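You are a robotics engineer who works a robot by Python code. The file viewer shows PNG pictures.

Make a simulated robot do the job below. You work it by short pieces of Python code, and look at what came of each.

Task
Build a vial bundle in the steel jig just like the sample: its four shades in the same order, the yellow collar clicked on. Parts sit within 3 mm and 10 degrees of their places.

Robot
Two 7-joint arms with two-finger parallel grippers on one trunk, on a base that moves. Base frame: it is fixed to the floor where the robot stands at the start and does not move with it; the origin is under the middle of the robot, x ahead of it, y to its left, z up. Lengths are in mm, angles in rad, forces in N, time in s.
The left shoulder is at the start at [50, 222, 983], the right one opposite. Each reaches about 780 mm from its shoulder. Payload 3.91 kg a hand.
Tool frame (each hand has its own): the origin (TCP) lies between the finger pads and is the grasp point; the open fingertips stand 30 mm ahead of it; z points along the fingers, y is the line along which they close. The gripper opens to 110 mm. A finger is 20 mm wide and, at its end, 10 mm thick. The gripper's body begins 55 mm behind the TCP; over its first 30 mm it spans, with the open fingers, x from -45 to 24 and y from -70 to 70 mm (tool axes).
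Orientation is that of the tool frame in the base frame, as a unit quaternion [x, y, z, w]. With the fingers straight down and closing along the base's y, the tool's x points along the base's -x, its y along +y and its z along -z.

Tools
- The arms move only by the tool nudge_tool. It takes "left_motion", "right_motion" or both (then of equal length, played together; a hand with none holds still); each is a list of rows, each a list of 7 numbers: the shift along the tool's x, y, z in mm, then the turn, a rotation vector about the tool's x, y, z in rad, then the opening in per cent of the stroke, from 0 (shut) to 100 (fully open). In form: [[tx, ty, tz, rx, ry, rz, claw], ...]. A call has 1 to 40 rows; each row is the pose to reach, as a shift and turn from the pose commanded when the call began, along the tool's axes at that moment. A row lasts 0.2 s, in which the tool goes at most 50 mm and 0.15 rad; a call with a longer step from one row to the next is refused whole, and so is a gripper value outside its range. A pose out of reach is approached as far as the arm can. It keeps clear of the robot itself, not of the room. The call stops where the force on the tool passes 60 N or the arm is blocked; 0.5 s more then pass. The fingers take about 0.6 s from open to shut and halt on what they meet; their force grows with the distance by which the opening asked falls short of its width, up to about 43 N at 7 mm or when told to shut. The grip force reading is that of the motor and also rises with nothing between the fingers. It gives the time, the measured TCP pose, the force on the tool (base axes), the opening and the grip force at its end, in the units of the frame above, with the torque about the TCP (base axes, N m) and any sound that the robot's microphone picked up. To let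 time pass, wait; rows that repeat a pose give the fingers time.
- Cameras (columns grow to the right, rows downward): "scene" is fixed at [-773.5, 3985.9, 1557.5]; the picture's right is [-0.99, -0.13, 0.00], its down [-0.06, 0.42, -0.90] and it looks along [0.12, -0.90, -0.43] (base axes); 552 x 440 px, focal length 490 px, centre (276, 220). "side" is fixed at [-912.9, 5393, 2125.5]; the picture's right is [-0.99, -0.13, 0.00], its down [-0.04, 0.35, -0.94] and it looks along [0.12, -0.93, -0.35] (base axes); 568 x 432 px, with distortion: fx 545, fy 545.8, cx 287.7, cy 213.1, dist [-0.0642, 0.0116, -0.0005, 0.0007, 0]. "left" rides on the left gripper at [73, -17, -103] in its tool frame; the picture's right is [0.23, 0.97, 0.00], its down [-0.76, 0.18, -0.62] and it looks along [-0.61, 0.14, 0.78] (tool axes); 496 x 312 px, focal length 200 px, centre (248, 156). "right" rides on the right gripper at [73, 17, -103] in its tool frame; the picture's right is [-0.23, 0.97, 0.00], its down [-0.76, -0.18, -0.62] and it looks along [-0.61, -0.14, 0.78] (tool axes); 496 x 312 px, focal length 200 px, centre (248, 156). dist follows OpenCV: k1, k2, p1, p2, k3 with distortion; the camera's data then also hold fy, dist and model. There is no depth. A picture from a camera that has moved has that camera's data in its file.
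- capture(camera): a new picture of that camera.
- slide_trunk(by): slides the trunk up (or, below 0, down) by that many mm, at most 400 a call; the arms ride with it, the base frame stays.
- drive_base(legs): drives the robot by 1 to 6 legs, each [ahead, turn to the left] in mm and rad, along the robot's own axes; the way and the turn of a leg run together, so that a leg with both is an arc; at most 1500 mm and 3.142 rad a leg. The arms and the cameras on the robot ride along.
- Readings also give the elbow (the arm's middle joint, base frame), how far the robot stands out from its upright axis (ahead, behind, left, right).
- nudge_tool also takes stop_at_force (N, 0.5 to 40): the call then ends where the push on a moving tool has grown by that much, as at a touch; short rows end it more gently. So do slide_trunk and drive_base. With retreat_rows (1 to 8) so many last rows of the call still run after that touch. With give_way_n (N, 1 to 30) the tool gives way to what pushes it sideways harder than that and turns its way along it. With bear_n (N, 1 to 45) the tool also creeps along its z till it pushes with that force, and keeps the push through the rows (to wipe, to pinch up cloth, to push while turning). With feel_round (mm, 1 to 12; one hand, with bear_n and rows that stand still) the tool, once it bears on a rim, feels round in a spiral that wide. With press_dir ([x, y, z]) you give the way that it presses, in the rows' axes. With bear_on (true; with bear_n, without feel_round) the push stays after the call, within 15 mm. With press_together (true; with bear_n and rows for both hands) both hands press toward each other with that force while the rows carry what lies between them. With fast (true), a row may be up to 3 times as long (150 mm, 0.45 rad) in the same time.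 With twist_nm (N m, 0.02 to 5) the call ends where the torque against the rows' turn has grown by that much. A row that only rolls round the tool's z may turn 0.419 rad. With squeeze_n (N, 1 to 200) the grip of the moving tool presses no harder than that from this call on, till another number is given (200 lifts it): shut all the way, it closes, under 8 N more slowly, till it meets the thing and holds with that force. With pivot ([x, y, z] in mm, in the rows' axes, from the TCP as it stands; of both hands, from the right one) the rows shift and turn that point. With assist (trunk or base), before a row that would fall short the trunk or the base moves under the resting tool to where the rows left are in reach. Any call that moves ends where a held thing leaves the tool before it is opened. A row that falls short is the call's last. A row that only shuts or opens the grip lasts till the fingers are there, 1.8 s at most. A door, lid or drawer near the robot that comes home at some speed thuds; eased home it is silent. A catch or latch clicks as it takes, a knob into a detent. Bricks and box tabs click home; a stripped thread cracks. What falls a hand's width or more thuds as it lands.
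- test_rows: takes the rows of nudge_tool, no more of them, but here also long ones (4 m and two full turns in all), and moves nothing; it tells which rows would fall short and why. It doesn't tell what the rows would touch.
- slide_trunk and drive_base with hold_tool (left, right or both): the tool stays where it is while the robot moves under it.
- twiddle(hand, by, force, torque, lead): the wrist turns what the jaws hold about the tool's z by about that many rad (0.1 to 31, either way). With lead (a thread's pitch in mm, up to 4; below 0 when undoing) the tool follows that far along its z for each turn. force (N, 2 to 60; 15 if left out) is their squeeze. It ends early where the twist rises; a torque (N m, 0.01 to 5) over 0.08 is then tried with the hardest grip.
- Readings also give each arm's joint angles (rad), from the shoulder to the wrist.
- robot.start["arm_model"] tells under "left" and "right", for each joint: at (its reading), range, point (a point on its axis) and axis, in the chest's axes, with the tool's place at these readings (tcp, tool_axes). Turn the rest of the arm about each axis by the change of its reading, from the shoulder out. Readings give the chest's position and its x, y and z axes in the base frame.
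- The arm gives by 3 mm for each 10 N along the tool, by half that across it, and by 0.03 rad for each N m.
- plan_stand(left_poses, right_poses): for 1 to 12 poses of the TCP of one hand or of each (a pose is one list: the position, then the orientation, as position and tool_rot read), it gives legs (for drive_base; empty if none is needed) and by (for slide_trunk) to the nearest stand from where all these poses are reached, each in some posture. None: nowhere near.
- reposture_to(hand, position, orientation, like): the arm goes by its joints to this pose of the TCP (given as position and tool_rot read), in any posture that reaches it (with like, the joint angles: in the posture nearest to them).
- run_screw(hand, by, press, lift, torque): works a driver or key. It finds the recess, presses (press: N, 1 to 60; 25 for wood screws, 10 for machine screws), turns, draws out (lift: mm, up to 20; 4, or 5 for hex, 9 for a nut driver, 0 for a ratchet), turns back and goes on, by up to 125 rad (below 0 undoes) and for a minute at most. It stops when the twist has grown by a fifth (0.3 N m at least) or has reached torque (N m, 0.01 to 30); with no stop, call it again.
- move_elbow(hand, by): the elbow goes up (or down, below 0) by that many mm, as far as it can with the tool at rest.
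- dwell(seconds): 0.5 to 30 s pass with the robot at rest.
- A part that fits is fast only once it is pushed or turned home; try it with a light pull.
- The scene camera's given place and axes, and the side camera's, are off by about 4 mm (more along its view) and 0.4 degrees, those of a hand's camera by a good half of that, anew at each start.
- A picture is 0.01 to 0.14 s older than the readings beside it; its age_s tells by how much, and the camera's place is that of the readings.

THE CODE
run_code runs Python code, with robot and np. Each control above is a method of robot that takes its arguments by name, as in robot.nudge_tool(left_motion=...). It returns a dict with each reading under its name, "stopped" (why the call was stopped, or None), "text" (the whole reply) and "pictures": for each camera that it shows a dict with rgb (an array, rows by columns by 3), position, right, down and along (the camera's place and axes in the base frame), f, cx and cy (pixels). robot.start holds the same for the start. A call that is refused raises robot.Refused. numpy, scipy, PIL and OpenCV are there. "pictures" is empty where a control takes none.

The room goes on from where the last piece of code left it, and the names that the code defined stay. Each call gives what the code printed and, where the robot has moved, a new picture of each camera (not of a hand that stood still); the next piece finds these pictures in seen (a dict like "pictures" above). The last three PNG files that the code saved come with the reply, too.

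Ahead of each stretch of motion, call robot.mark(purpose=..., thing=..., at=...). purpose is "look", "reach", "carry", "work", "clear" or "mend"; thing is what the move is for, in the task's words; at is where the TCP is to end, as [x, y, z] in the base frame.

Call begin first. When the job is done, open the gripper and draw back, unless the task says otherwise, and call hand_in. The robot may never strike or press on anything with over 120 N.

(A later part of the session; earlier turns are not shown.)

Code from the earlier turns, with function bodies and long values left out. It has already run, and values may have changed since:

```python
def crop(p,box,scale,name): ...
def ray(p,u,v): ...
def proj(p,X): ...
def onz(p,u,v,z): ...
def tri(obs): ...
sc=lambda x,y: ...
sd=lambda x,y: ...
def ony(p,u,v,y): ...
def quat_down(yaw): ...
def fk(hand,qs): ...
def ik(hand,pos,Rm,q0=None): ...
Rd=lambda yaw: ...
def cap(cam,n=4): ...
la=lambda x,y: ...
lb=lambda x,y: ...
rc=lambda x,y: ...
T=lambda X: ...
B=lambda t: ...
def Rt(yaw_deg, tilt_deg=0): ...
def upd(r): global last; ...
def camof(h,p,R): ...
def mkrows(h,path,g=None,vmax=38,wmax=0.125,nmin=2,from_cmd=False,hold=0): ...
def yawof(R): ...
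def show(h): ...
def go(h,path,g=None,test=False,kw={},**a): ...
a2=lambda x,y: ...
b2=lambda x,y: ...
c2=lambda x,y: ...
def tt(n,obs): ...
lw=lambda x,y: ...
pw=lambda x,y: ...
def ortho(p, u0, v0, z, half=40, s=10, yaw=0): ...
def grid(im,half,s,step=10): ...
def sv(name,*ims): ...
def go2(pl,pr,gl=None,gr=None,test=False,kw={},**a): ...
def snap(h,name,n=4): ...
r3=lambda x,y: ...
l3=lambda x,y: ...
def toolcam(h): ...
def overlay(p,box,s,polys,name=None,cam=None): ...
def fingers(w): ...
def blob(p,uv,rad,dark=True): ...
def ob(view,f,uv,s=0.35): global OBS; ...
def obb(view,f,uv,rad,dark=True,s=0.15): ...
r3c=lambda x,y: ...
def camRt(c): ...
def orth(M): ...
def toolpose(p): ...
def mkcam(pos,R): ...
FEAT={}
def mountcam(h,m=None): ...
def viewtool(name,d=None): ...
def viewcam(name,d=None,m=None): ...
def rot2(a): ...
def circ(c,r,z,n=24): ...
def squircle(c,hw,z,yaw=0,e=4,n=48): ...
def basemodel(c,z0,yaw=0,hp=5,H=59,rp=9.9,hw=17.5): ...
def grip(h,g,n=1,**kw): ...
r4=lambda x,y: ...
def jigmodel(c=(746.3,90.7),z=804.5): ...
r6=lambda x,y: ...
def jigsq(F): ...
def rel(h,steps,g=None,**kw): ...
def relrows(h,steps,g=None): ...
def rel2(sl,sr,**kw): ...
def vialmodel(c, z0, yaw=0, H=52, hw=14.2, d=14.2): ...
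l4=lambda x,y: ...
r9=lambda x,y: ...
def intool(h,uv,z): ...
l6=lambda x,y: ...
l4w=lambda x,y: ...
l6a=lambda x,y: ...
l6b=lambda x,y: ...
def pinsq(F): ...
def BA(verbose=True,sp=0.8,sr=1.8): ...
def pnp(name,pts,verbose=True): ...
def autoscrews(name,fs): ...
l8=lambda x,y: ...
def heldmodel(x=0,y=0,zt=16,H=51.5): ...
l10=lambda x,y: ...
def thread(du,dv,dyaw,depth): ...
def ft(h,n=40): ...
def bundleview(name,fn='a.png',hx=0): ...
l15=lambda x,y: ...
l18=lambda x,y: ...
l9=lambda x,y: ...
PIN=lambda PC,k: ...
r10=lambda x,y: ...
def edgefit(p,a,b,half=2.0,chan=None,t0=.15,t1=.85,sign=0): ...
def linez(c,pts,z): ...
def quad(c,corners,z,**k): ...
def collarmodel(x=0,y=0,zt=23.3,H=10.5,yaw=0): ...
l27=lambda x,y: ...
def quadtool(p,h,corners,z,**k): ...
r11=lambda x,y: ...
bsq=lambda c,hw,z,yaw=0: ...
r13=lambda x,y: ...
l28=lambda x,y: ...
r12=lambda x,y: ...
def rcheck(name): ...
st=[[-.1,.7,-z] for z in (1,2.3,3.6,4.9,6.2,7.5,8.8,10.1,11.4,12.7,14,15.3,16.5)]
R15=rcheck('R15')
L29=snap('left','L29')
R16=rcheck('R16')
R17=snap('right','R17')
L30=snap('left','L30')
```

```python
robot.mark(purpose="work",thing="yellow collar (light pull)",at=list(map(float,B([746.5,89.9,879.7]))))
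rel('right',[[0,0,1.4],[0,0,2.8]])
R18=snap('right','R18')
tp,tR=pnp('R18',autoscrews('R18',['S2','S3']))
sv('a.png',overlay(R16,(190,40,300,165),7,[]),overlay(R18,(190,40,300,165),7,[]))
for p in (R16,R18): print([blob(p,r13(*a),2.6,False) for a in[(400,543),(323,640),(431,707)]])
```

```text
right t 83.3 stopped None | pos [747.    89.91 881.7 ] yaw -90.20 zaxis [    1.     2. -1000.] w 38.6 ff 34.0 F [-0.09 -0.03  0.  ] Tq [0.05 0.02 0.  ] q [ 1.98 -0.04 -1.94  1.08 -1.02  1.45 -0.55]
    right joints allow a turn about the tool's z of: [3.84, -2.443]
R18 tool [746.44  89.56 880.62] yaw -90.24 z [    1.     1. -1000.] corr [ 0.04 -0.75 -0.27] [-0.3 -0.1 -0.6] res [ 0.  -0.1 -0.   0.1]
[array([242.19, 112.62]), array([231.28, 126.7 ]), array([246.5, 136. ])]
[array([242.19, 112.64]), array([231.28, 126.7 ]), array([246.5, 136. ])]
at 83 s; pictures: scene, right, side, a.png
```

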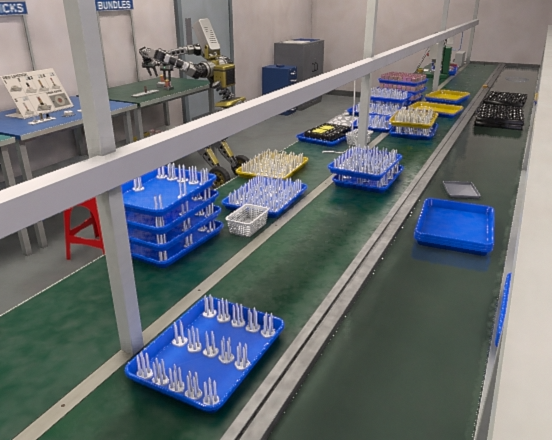

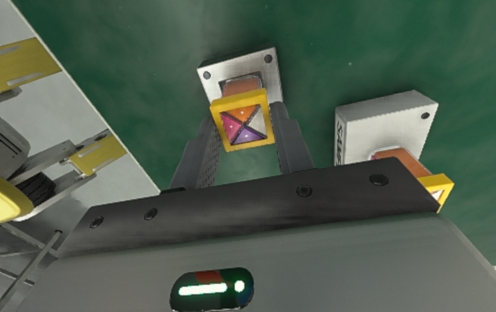

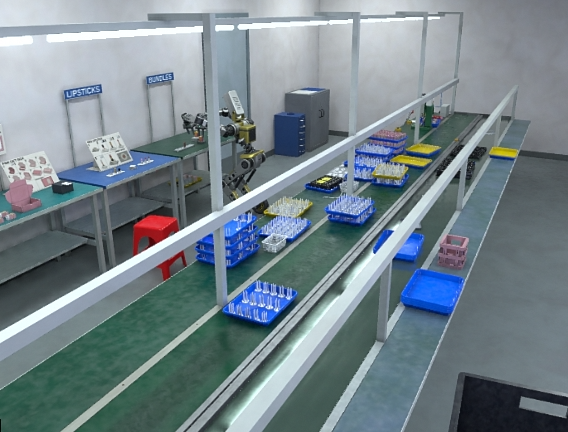

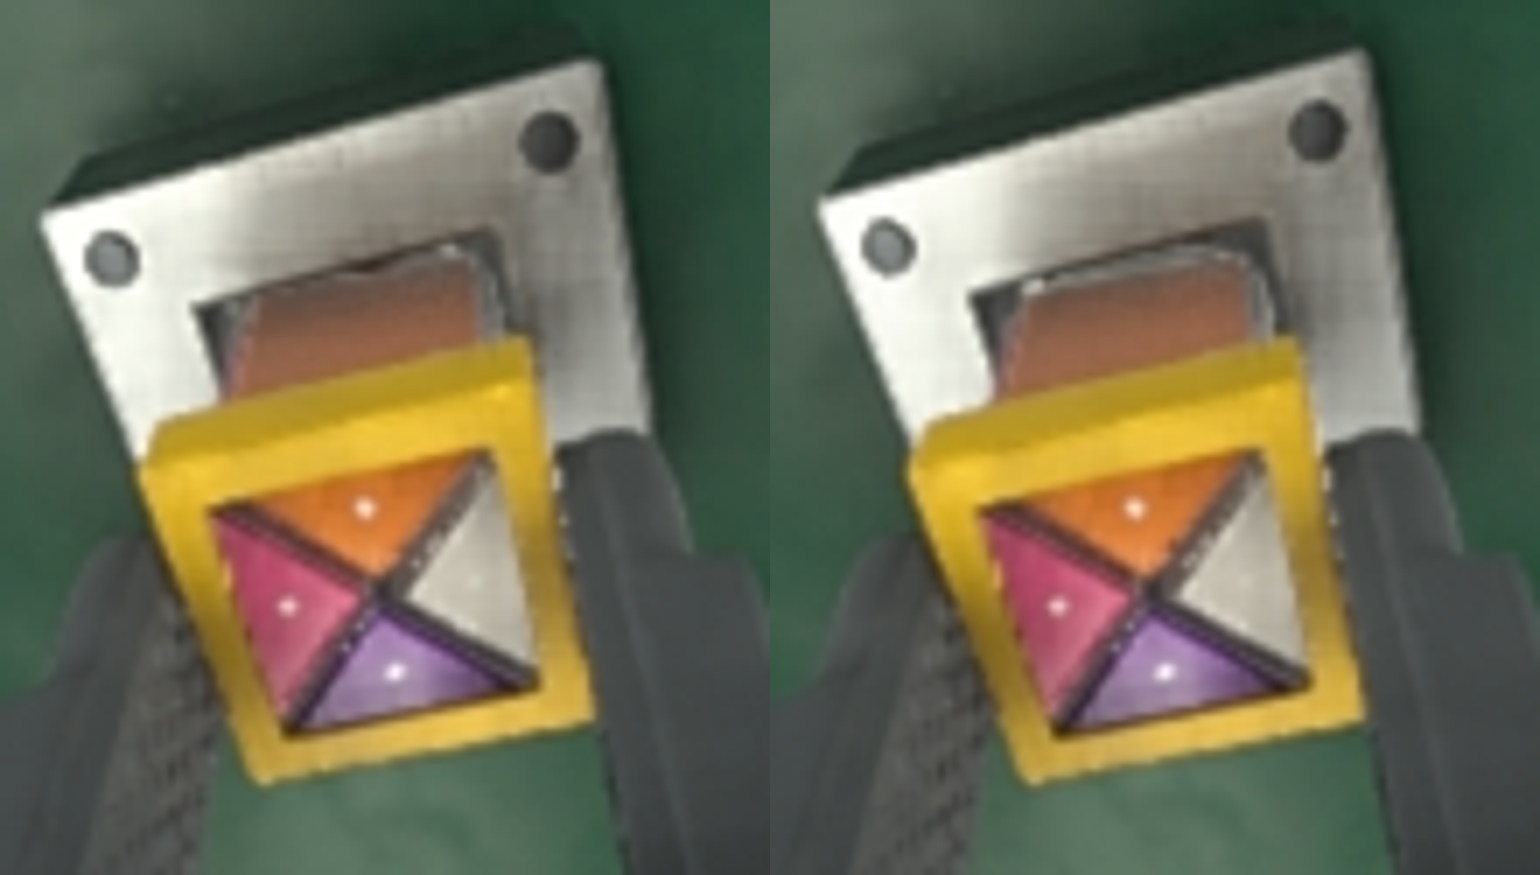

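```python
c=viewcam('R16')
D=np.array([T(onz(c,*blob(R16,r13(*a),2.6,False),853.3))[:2] for a in[(400,543),(323,640),(431,707)]]);print('dots',D,(D[0]+D[2])/2,-np.degrees(np.arctan2(*(D[0]-D[2]))))
robot.mark(purpose="carry",thing="finished vial bundle back onto the jig's floor",at=list(map(float,B([746.4,89.7,876.8]))))
rel('right',[[-.05,.1,-1,1],[-.1,.15,-2.2,2]]+[[-.1,.15,-z,2] for z in(3.4,4.6,5.8,7,8)],stop_at_force=3)
R19=snap('right','R19')
tp,tR=pnp('R19',autoscrews('R19',['S2','S3']))
```

```text
dots [[747.6  100.55]
 [737.    91.56]
 [745.89  81.11]] [746.75  90.83] -5.027137213125507
right t 85.0 stopped stopped in row 6 (right hand): the force on the tool changed by as much as was asked; the commanded pose now lies on the row's line, as far along as the tool got | pos [746.76  90.57 878.5 ] yaw -88.71 zaxis [    1.    -3. -1000.] w 38.6 ff 33.8 F [ 0.22 -0.03  0.2 ] Tq [ 0.03 -0.02  0.02] q [ 1.98 -0.04 -1.94  1.09 -1.03  1.45 -0.57]
    right joints allow a turn about the tool's z of: [3.84, -2.443]
    stopped in row 6 (right hand): the force on the tool changed by as much as was asked; the commanded pose now lies on the row's line, as far along as the tool got
R19 tool [746.48  89.76 877.11] yaw -88.73 z [    1.    -2. -1000.] corr [ 0.47 -0.23 -0.56] [-0.2  -0.18 -0.27] res [ 0. -0. -0.  0.]
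at 85 s; pictures: scene, right, side
```

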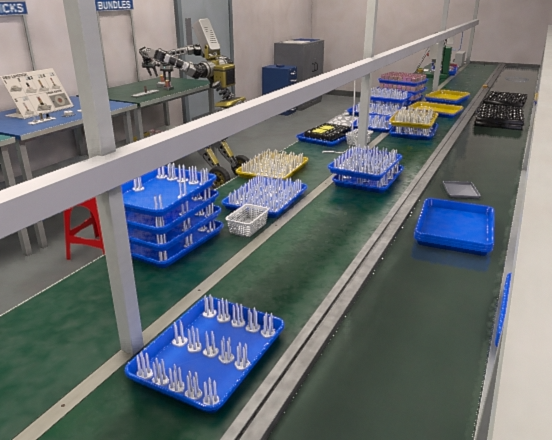

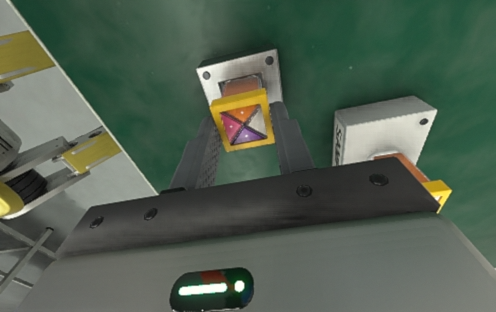

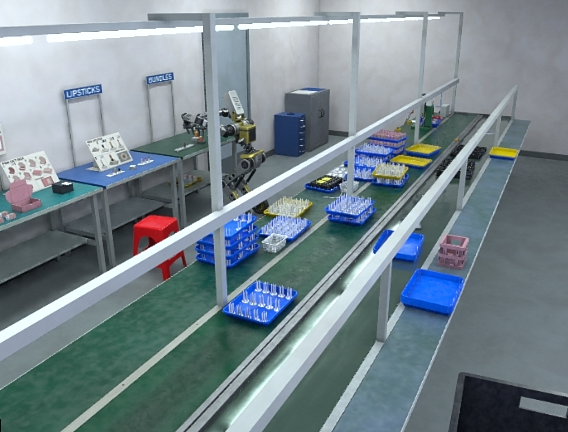

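```python
robot.mark(purpose="clear",thing="finished vial bundle",at=list(map(float,B([726,65,982]))))
rel('right',[[0,0,0,0,52],[0,0,0,0,60],[0,0,6,0,70],[0,0,22,0,85],[-3,-4,48,0,100],[-10,-12,76,0,100],[-17,-21,96,0,100],[-20,-25,105,0,100]])
R20=snap('right','R20');L31=snap('left','L31')
tp,tR=pnp('R20',autoscrews('R20',['S2','S3','K1']))
c=viewcam('R20')
sv('a.png',grid(ortho(c,746.3,90.7,854,28,14),28,14,10),grid(ortho(c,878,-8.6,875,28,14),28,14,10))
crop(R20,(200,0,440,180),5,'b.png')
crop(L31,(195,0,365,200),5.5,'c.png')
```

```text
right t 87.2 stopped None | pos [725.42  64.39 982.8 ] yaw -88.71 zaxis [    1.    -3. -1000.] w 109.5 ff 0.0 F [ 0.25  0.2  -0.2 ] Tq [-0.01 -0.01  0.  ] q [ 2.15  0.04 -1.83  1.1  -0.96  1.64 -0.59]
    right joints allow a turn about the tool's z of: [3.84, -2.443]
R20 tool [726.45  63.93 981.46] yaw -88.73 z [    2.    -2. -1000.] corr [ 0.64 -0.66 -0.83] [-0.36  0.14 -0.91] res [ 0.1  0.   0.  -0.  -0.   0. ]
at 87 s; pictures: scene, right, side, a.png, b.png, c.png
```

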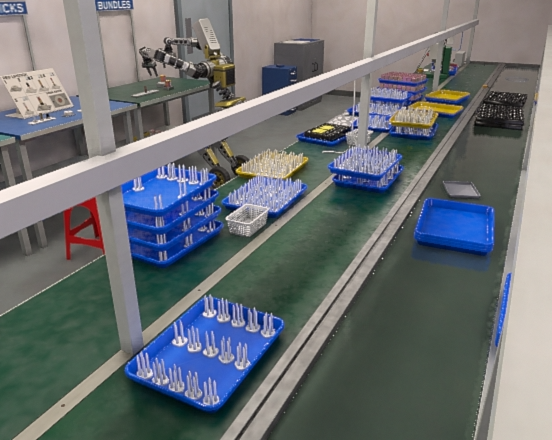

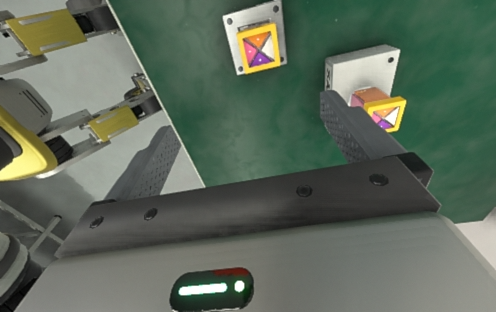

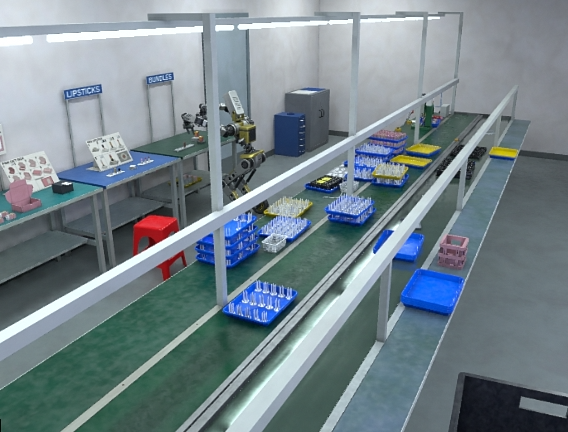

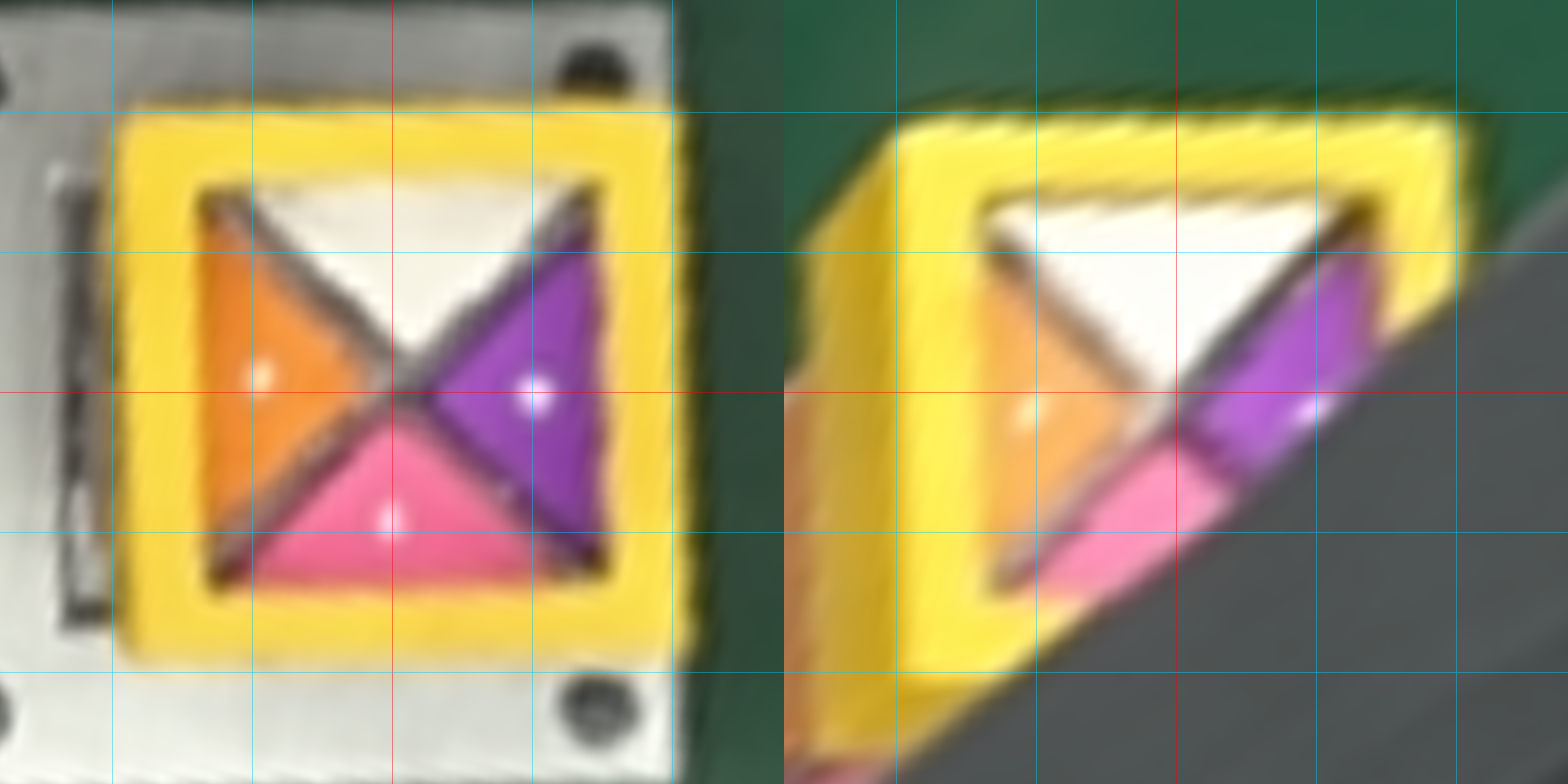

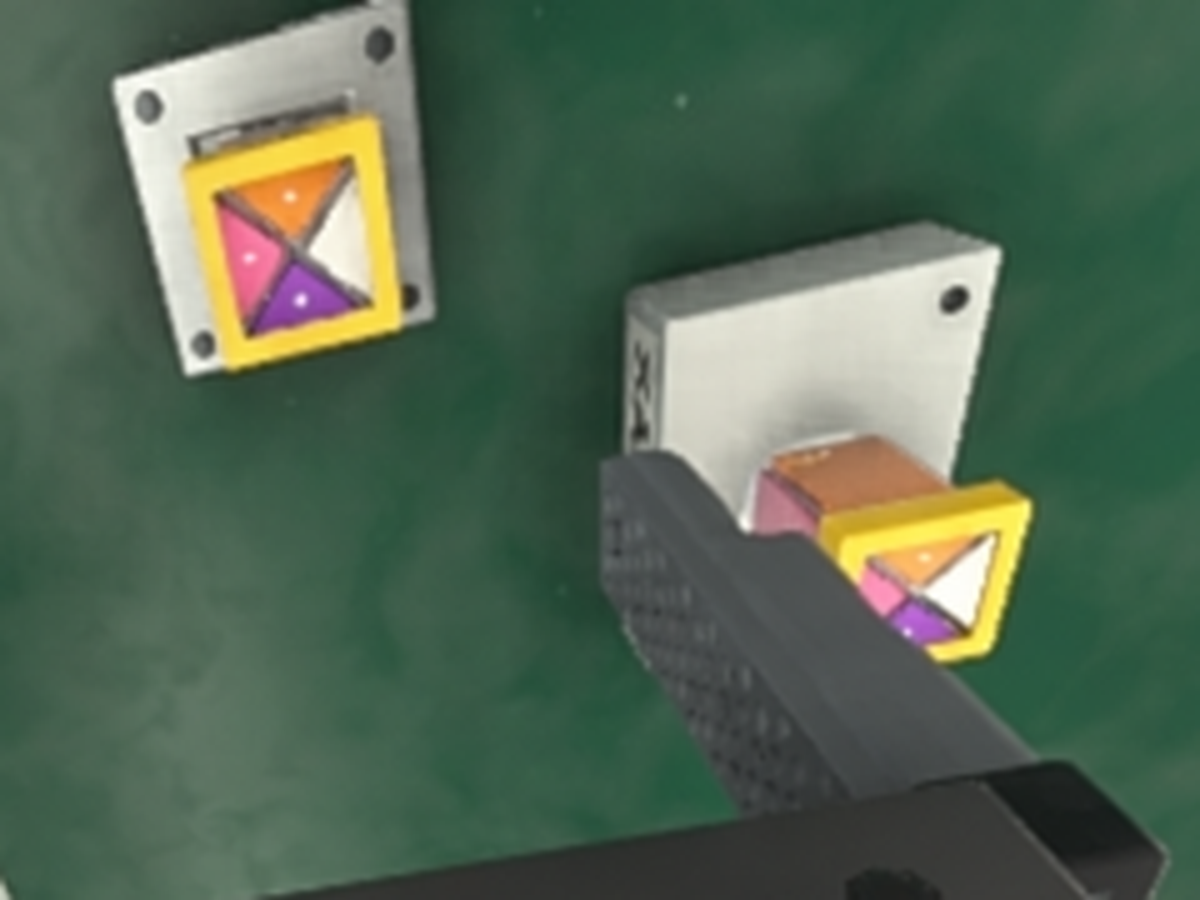

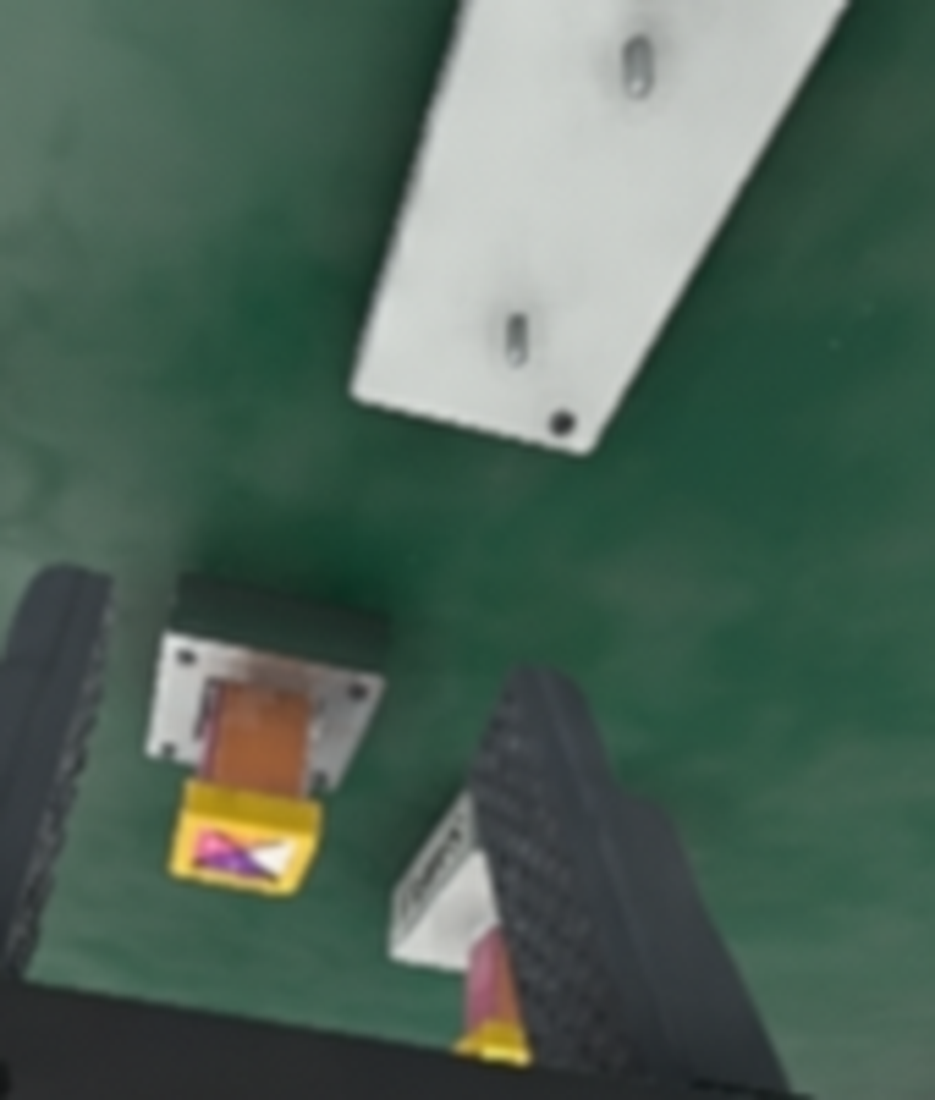

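```python
r20=lambda x,y:(200+x/5,y/5)
c=viewcam('R20')
D=np.array([T(onz(c,*blob(R20,r20(*a),2.2,False),853.3))[:2] for a in[(290,196),(249,258),(301,299)]])
S=np.array([FEAT[f] for f in('S1','S2','S3','S4')])
print('jig',S.mean(0),'pins centre',(D[0]+D[2])/2,'base yaw',-np.degrees(np.arctan2(*(D[0]-D[2]))))
print('collar',quad(c,[r20(*a) for a in[(183,168),(376,115),(403,329),(226,371)]],854.2,chan=[1,0,-1],half=1.5))
crop(cap('scene',6),(125,62,200,102),14,'a.png')
```

```text
jig [746.34  90.56 805.98] pins centre [746.65  90.22] base yaw -4.022543811441637
collar (array([746.93,  90.  ]), array([39.46, 40.56, 39.53, 40.52]), array([1.16, 1.05, 1.1 , 0.95]))
at 87 s; pictures: a.png
```

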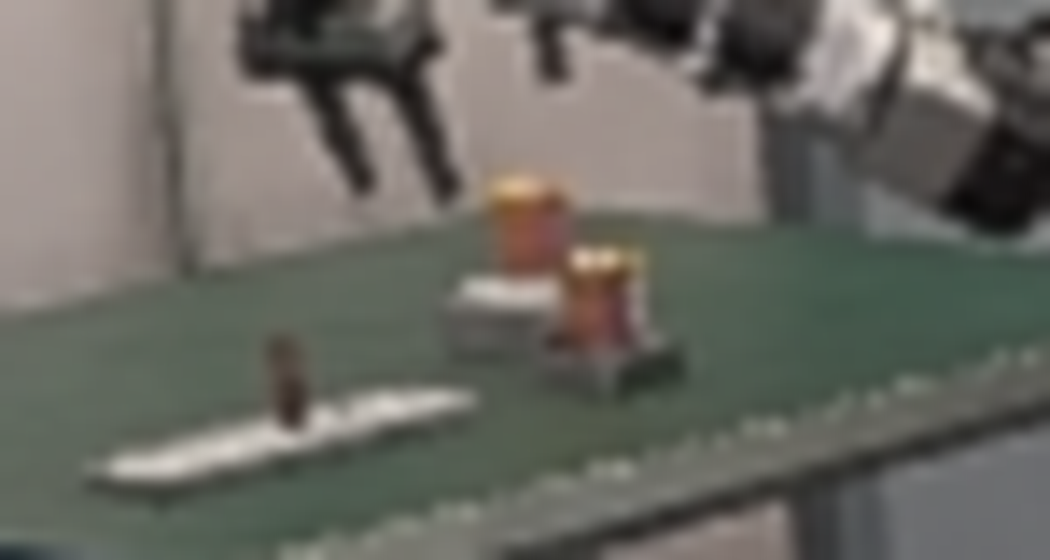

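Request:
hand_in()

```text
Handed in.
```

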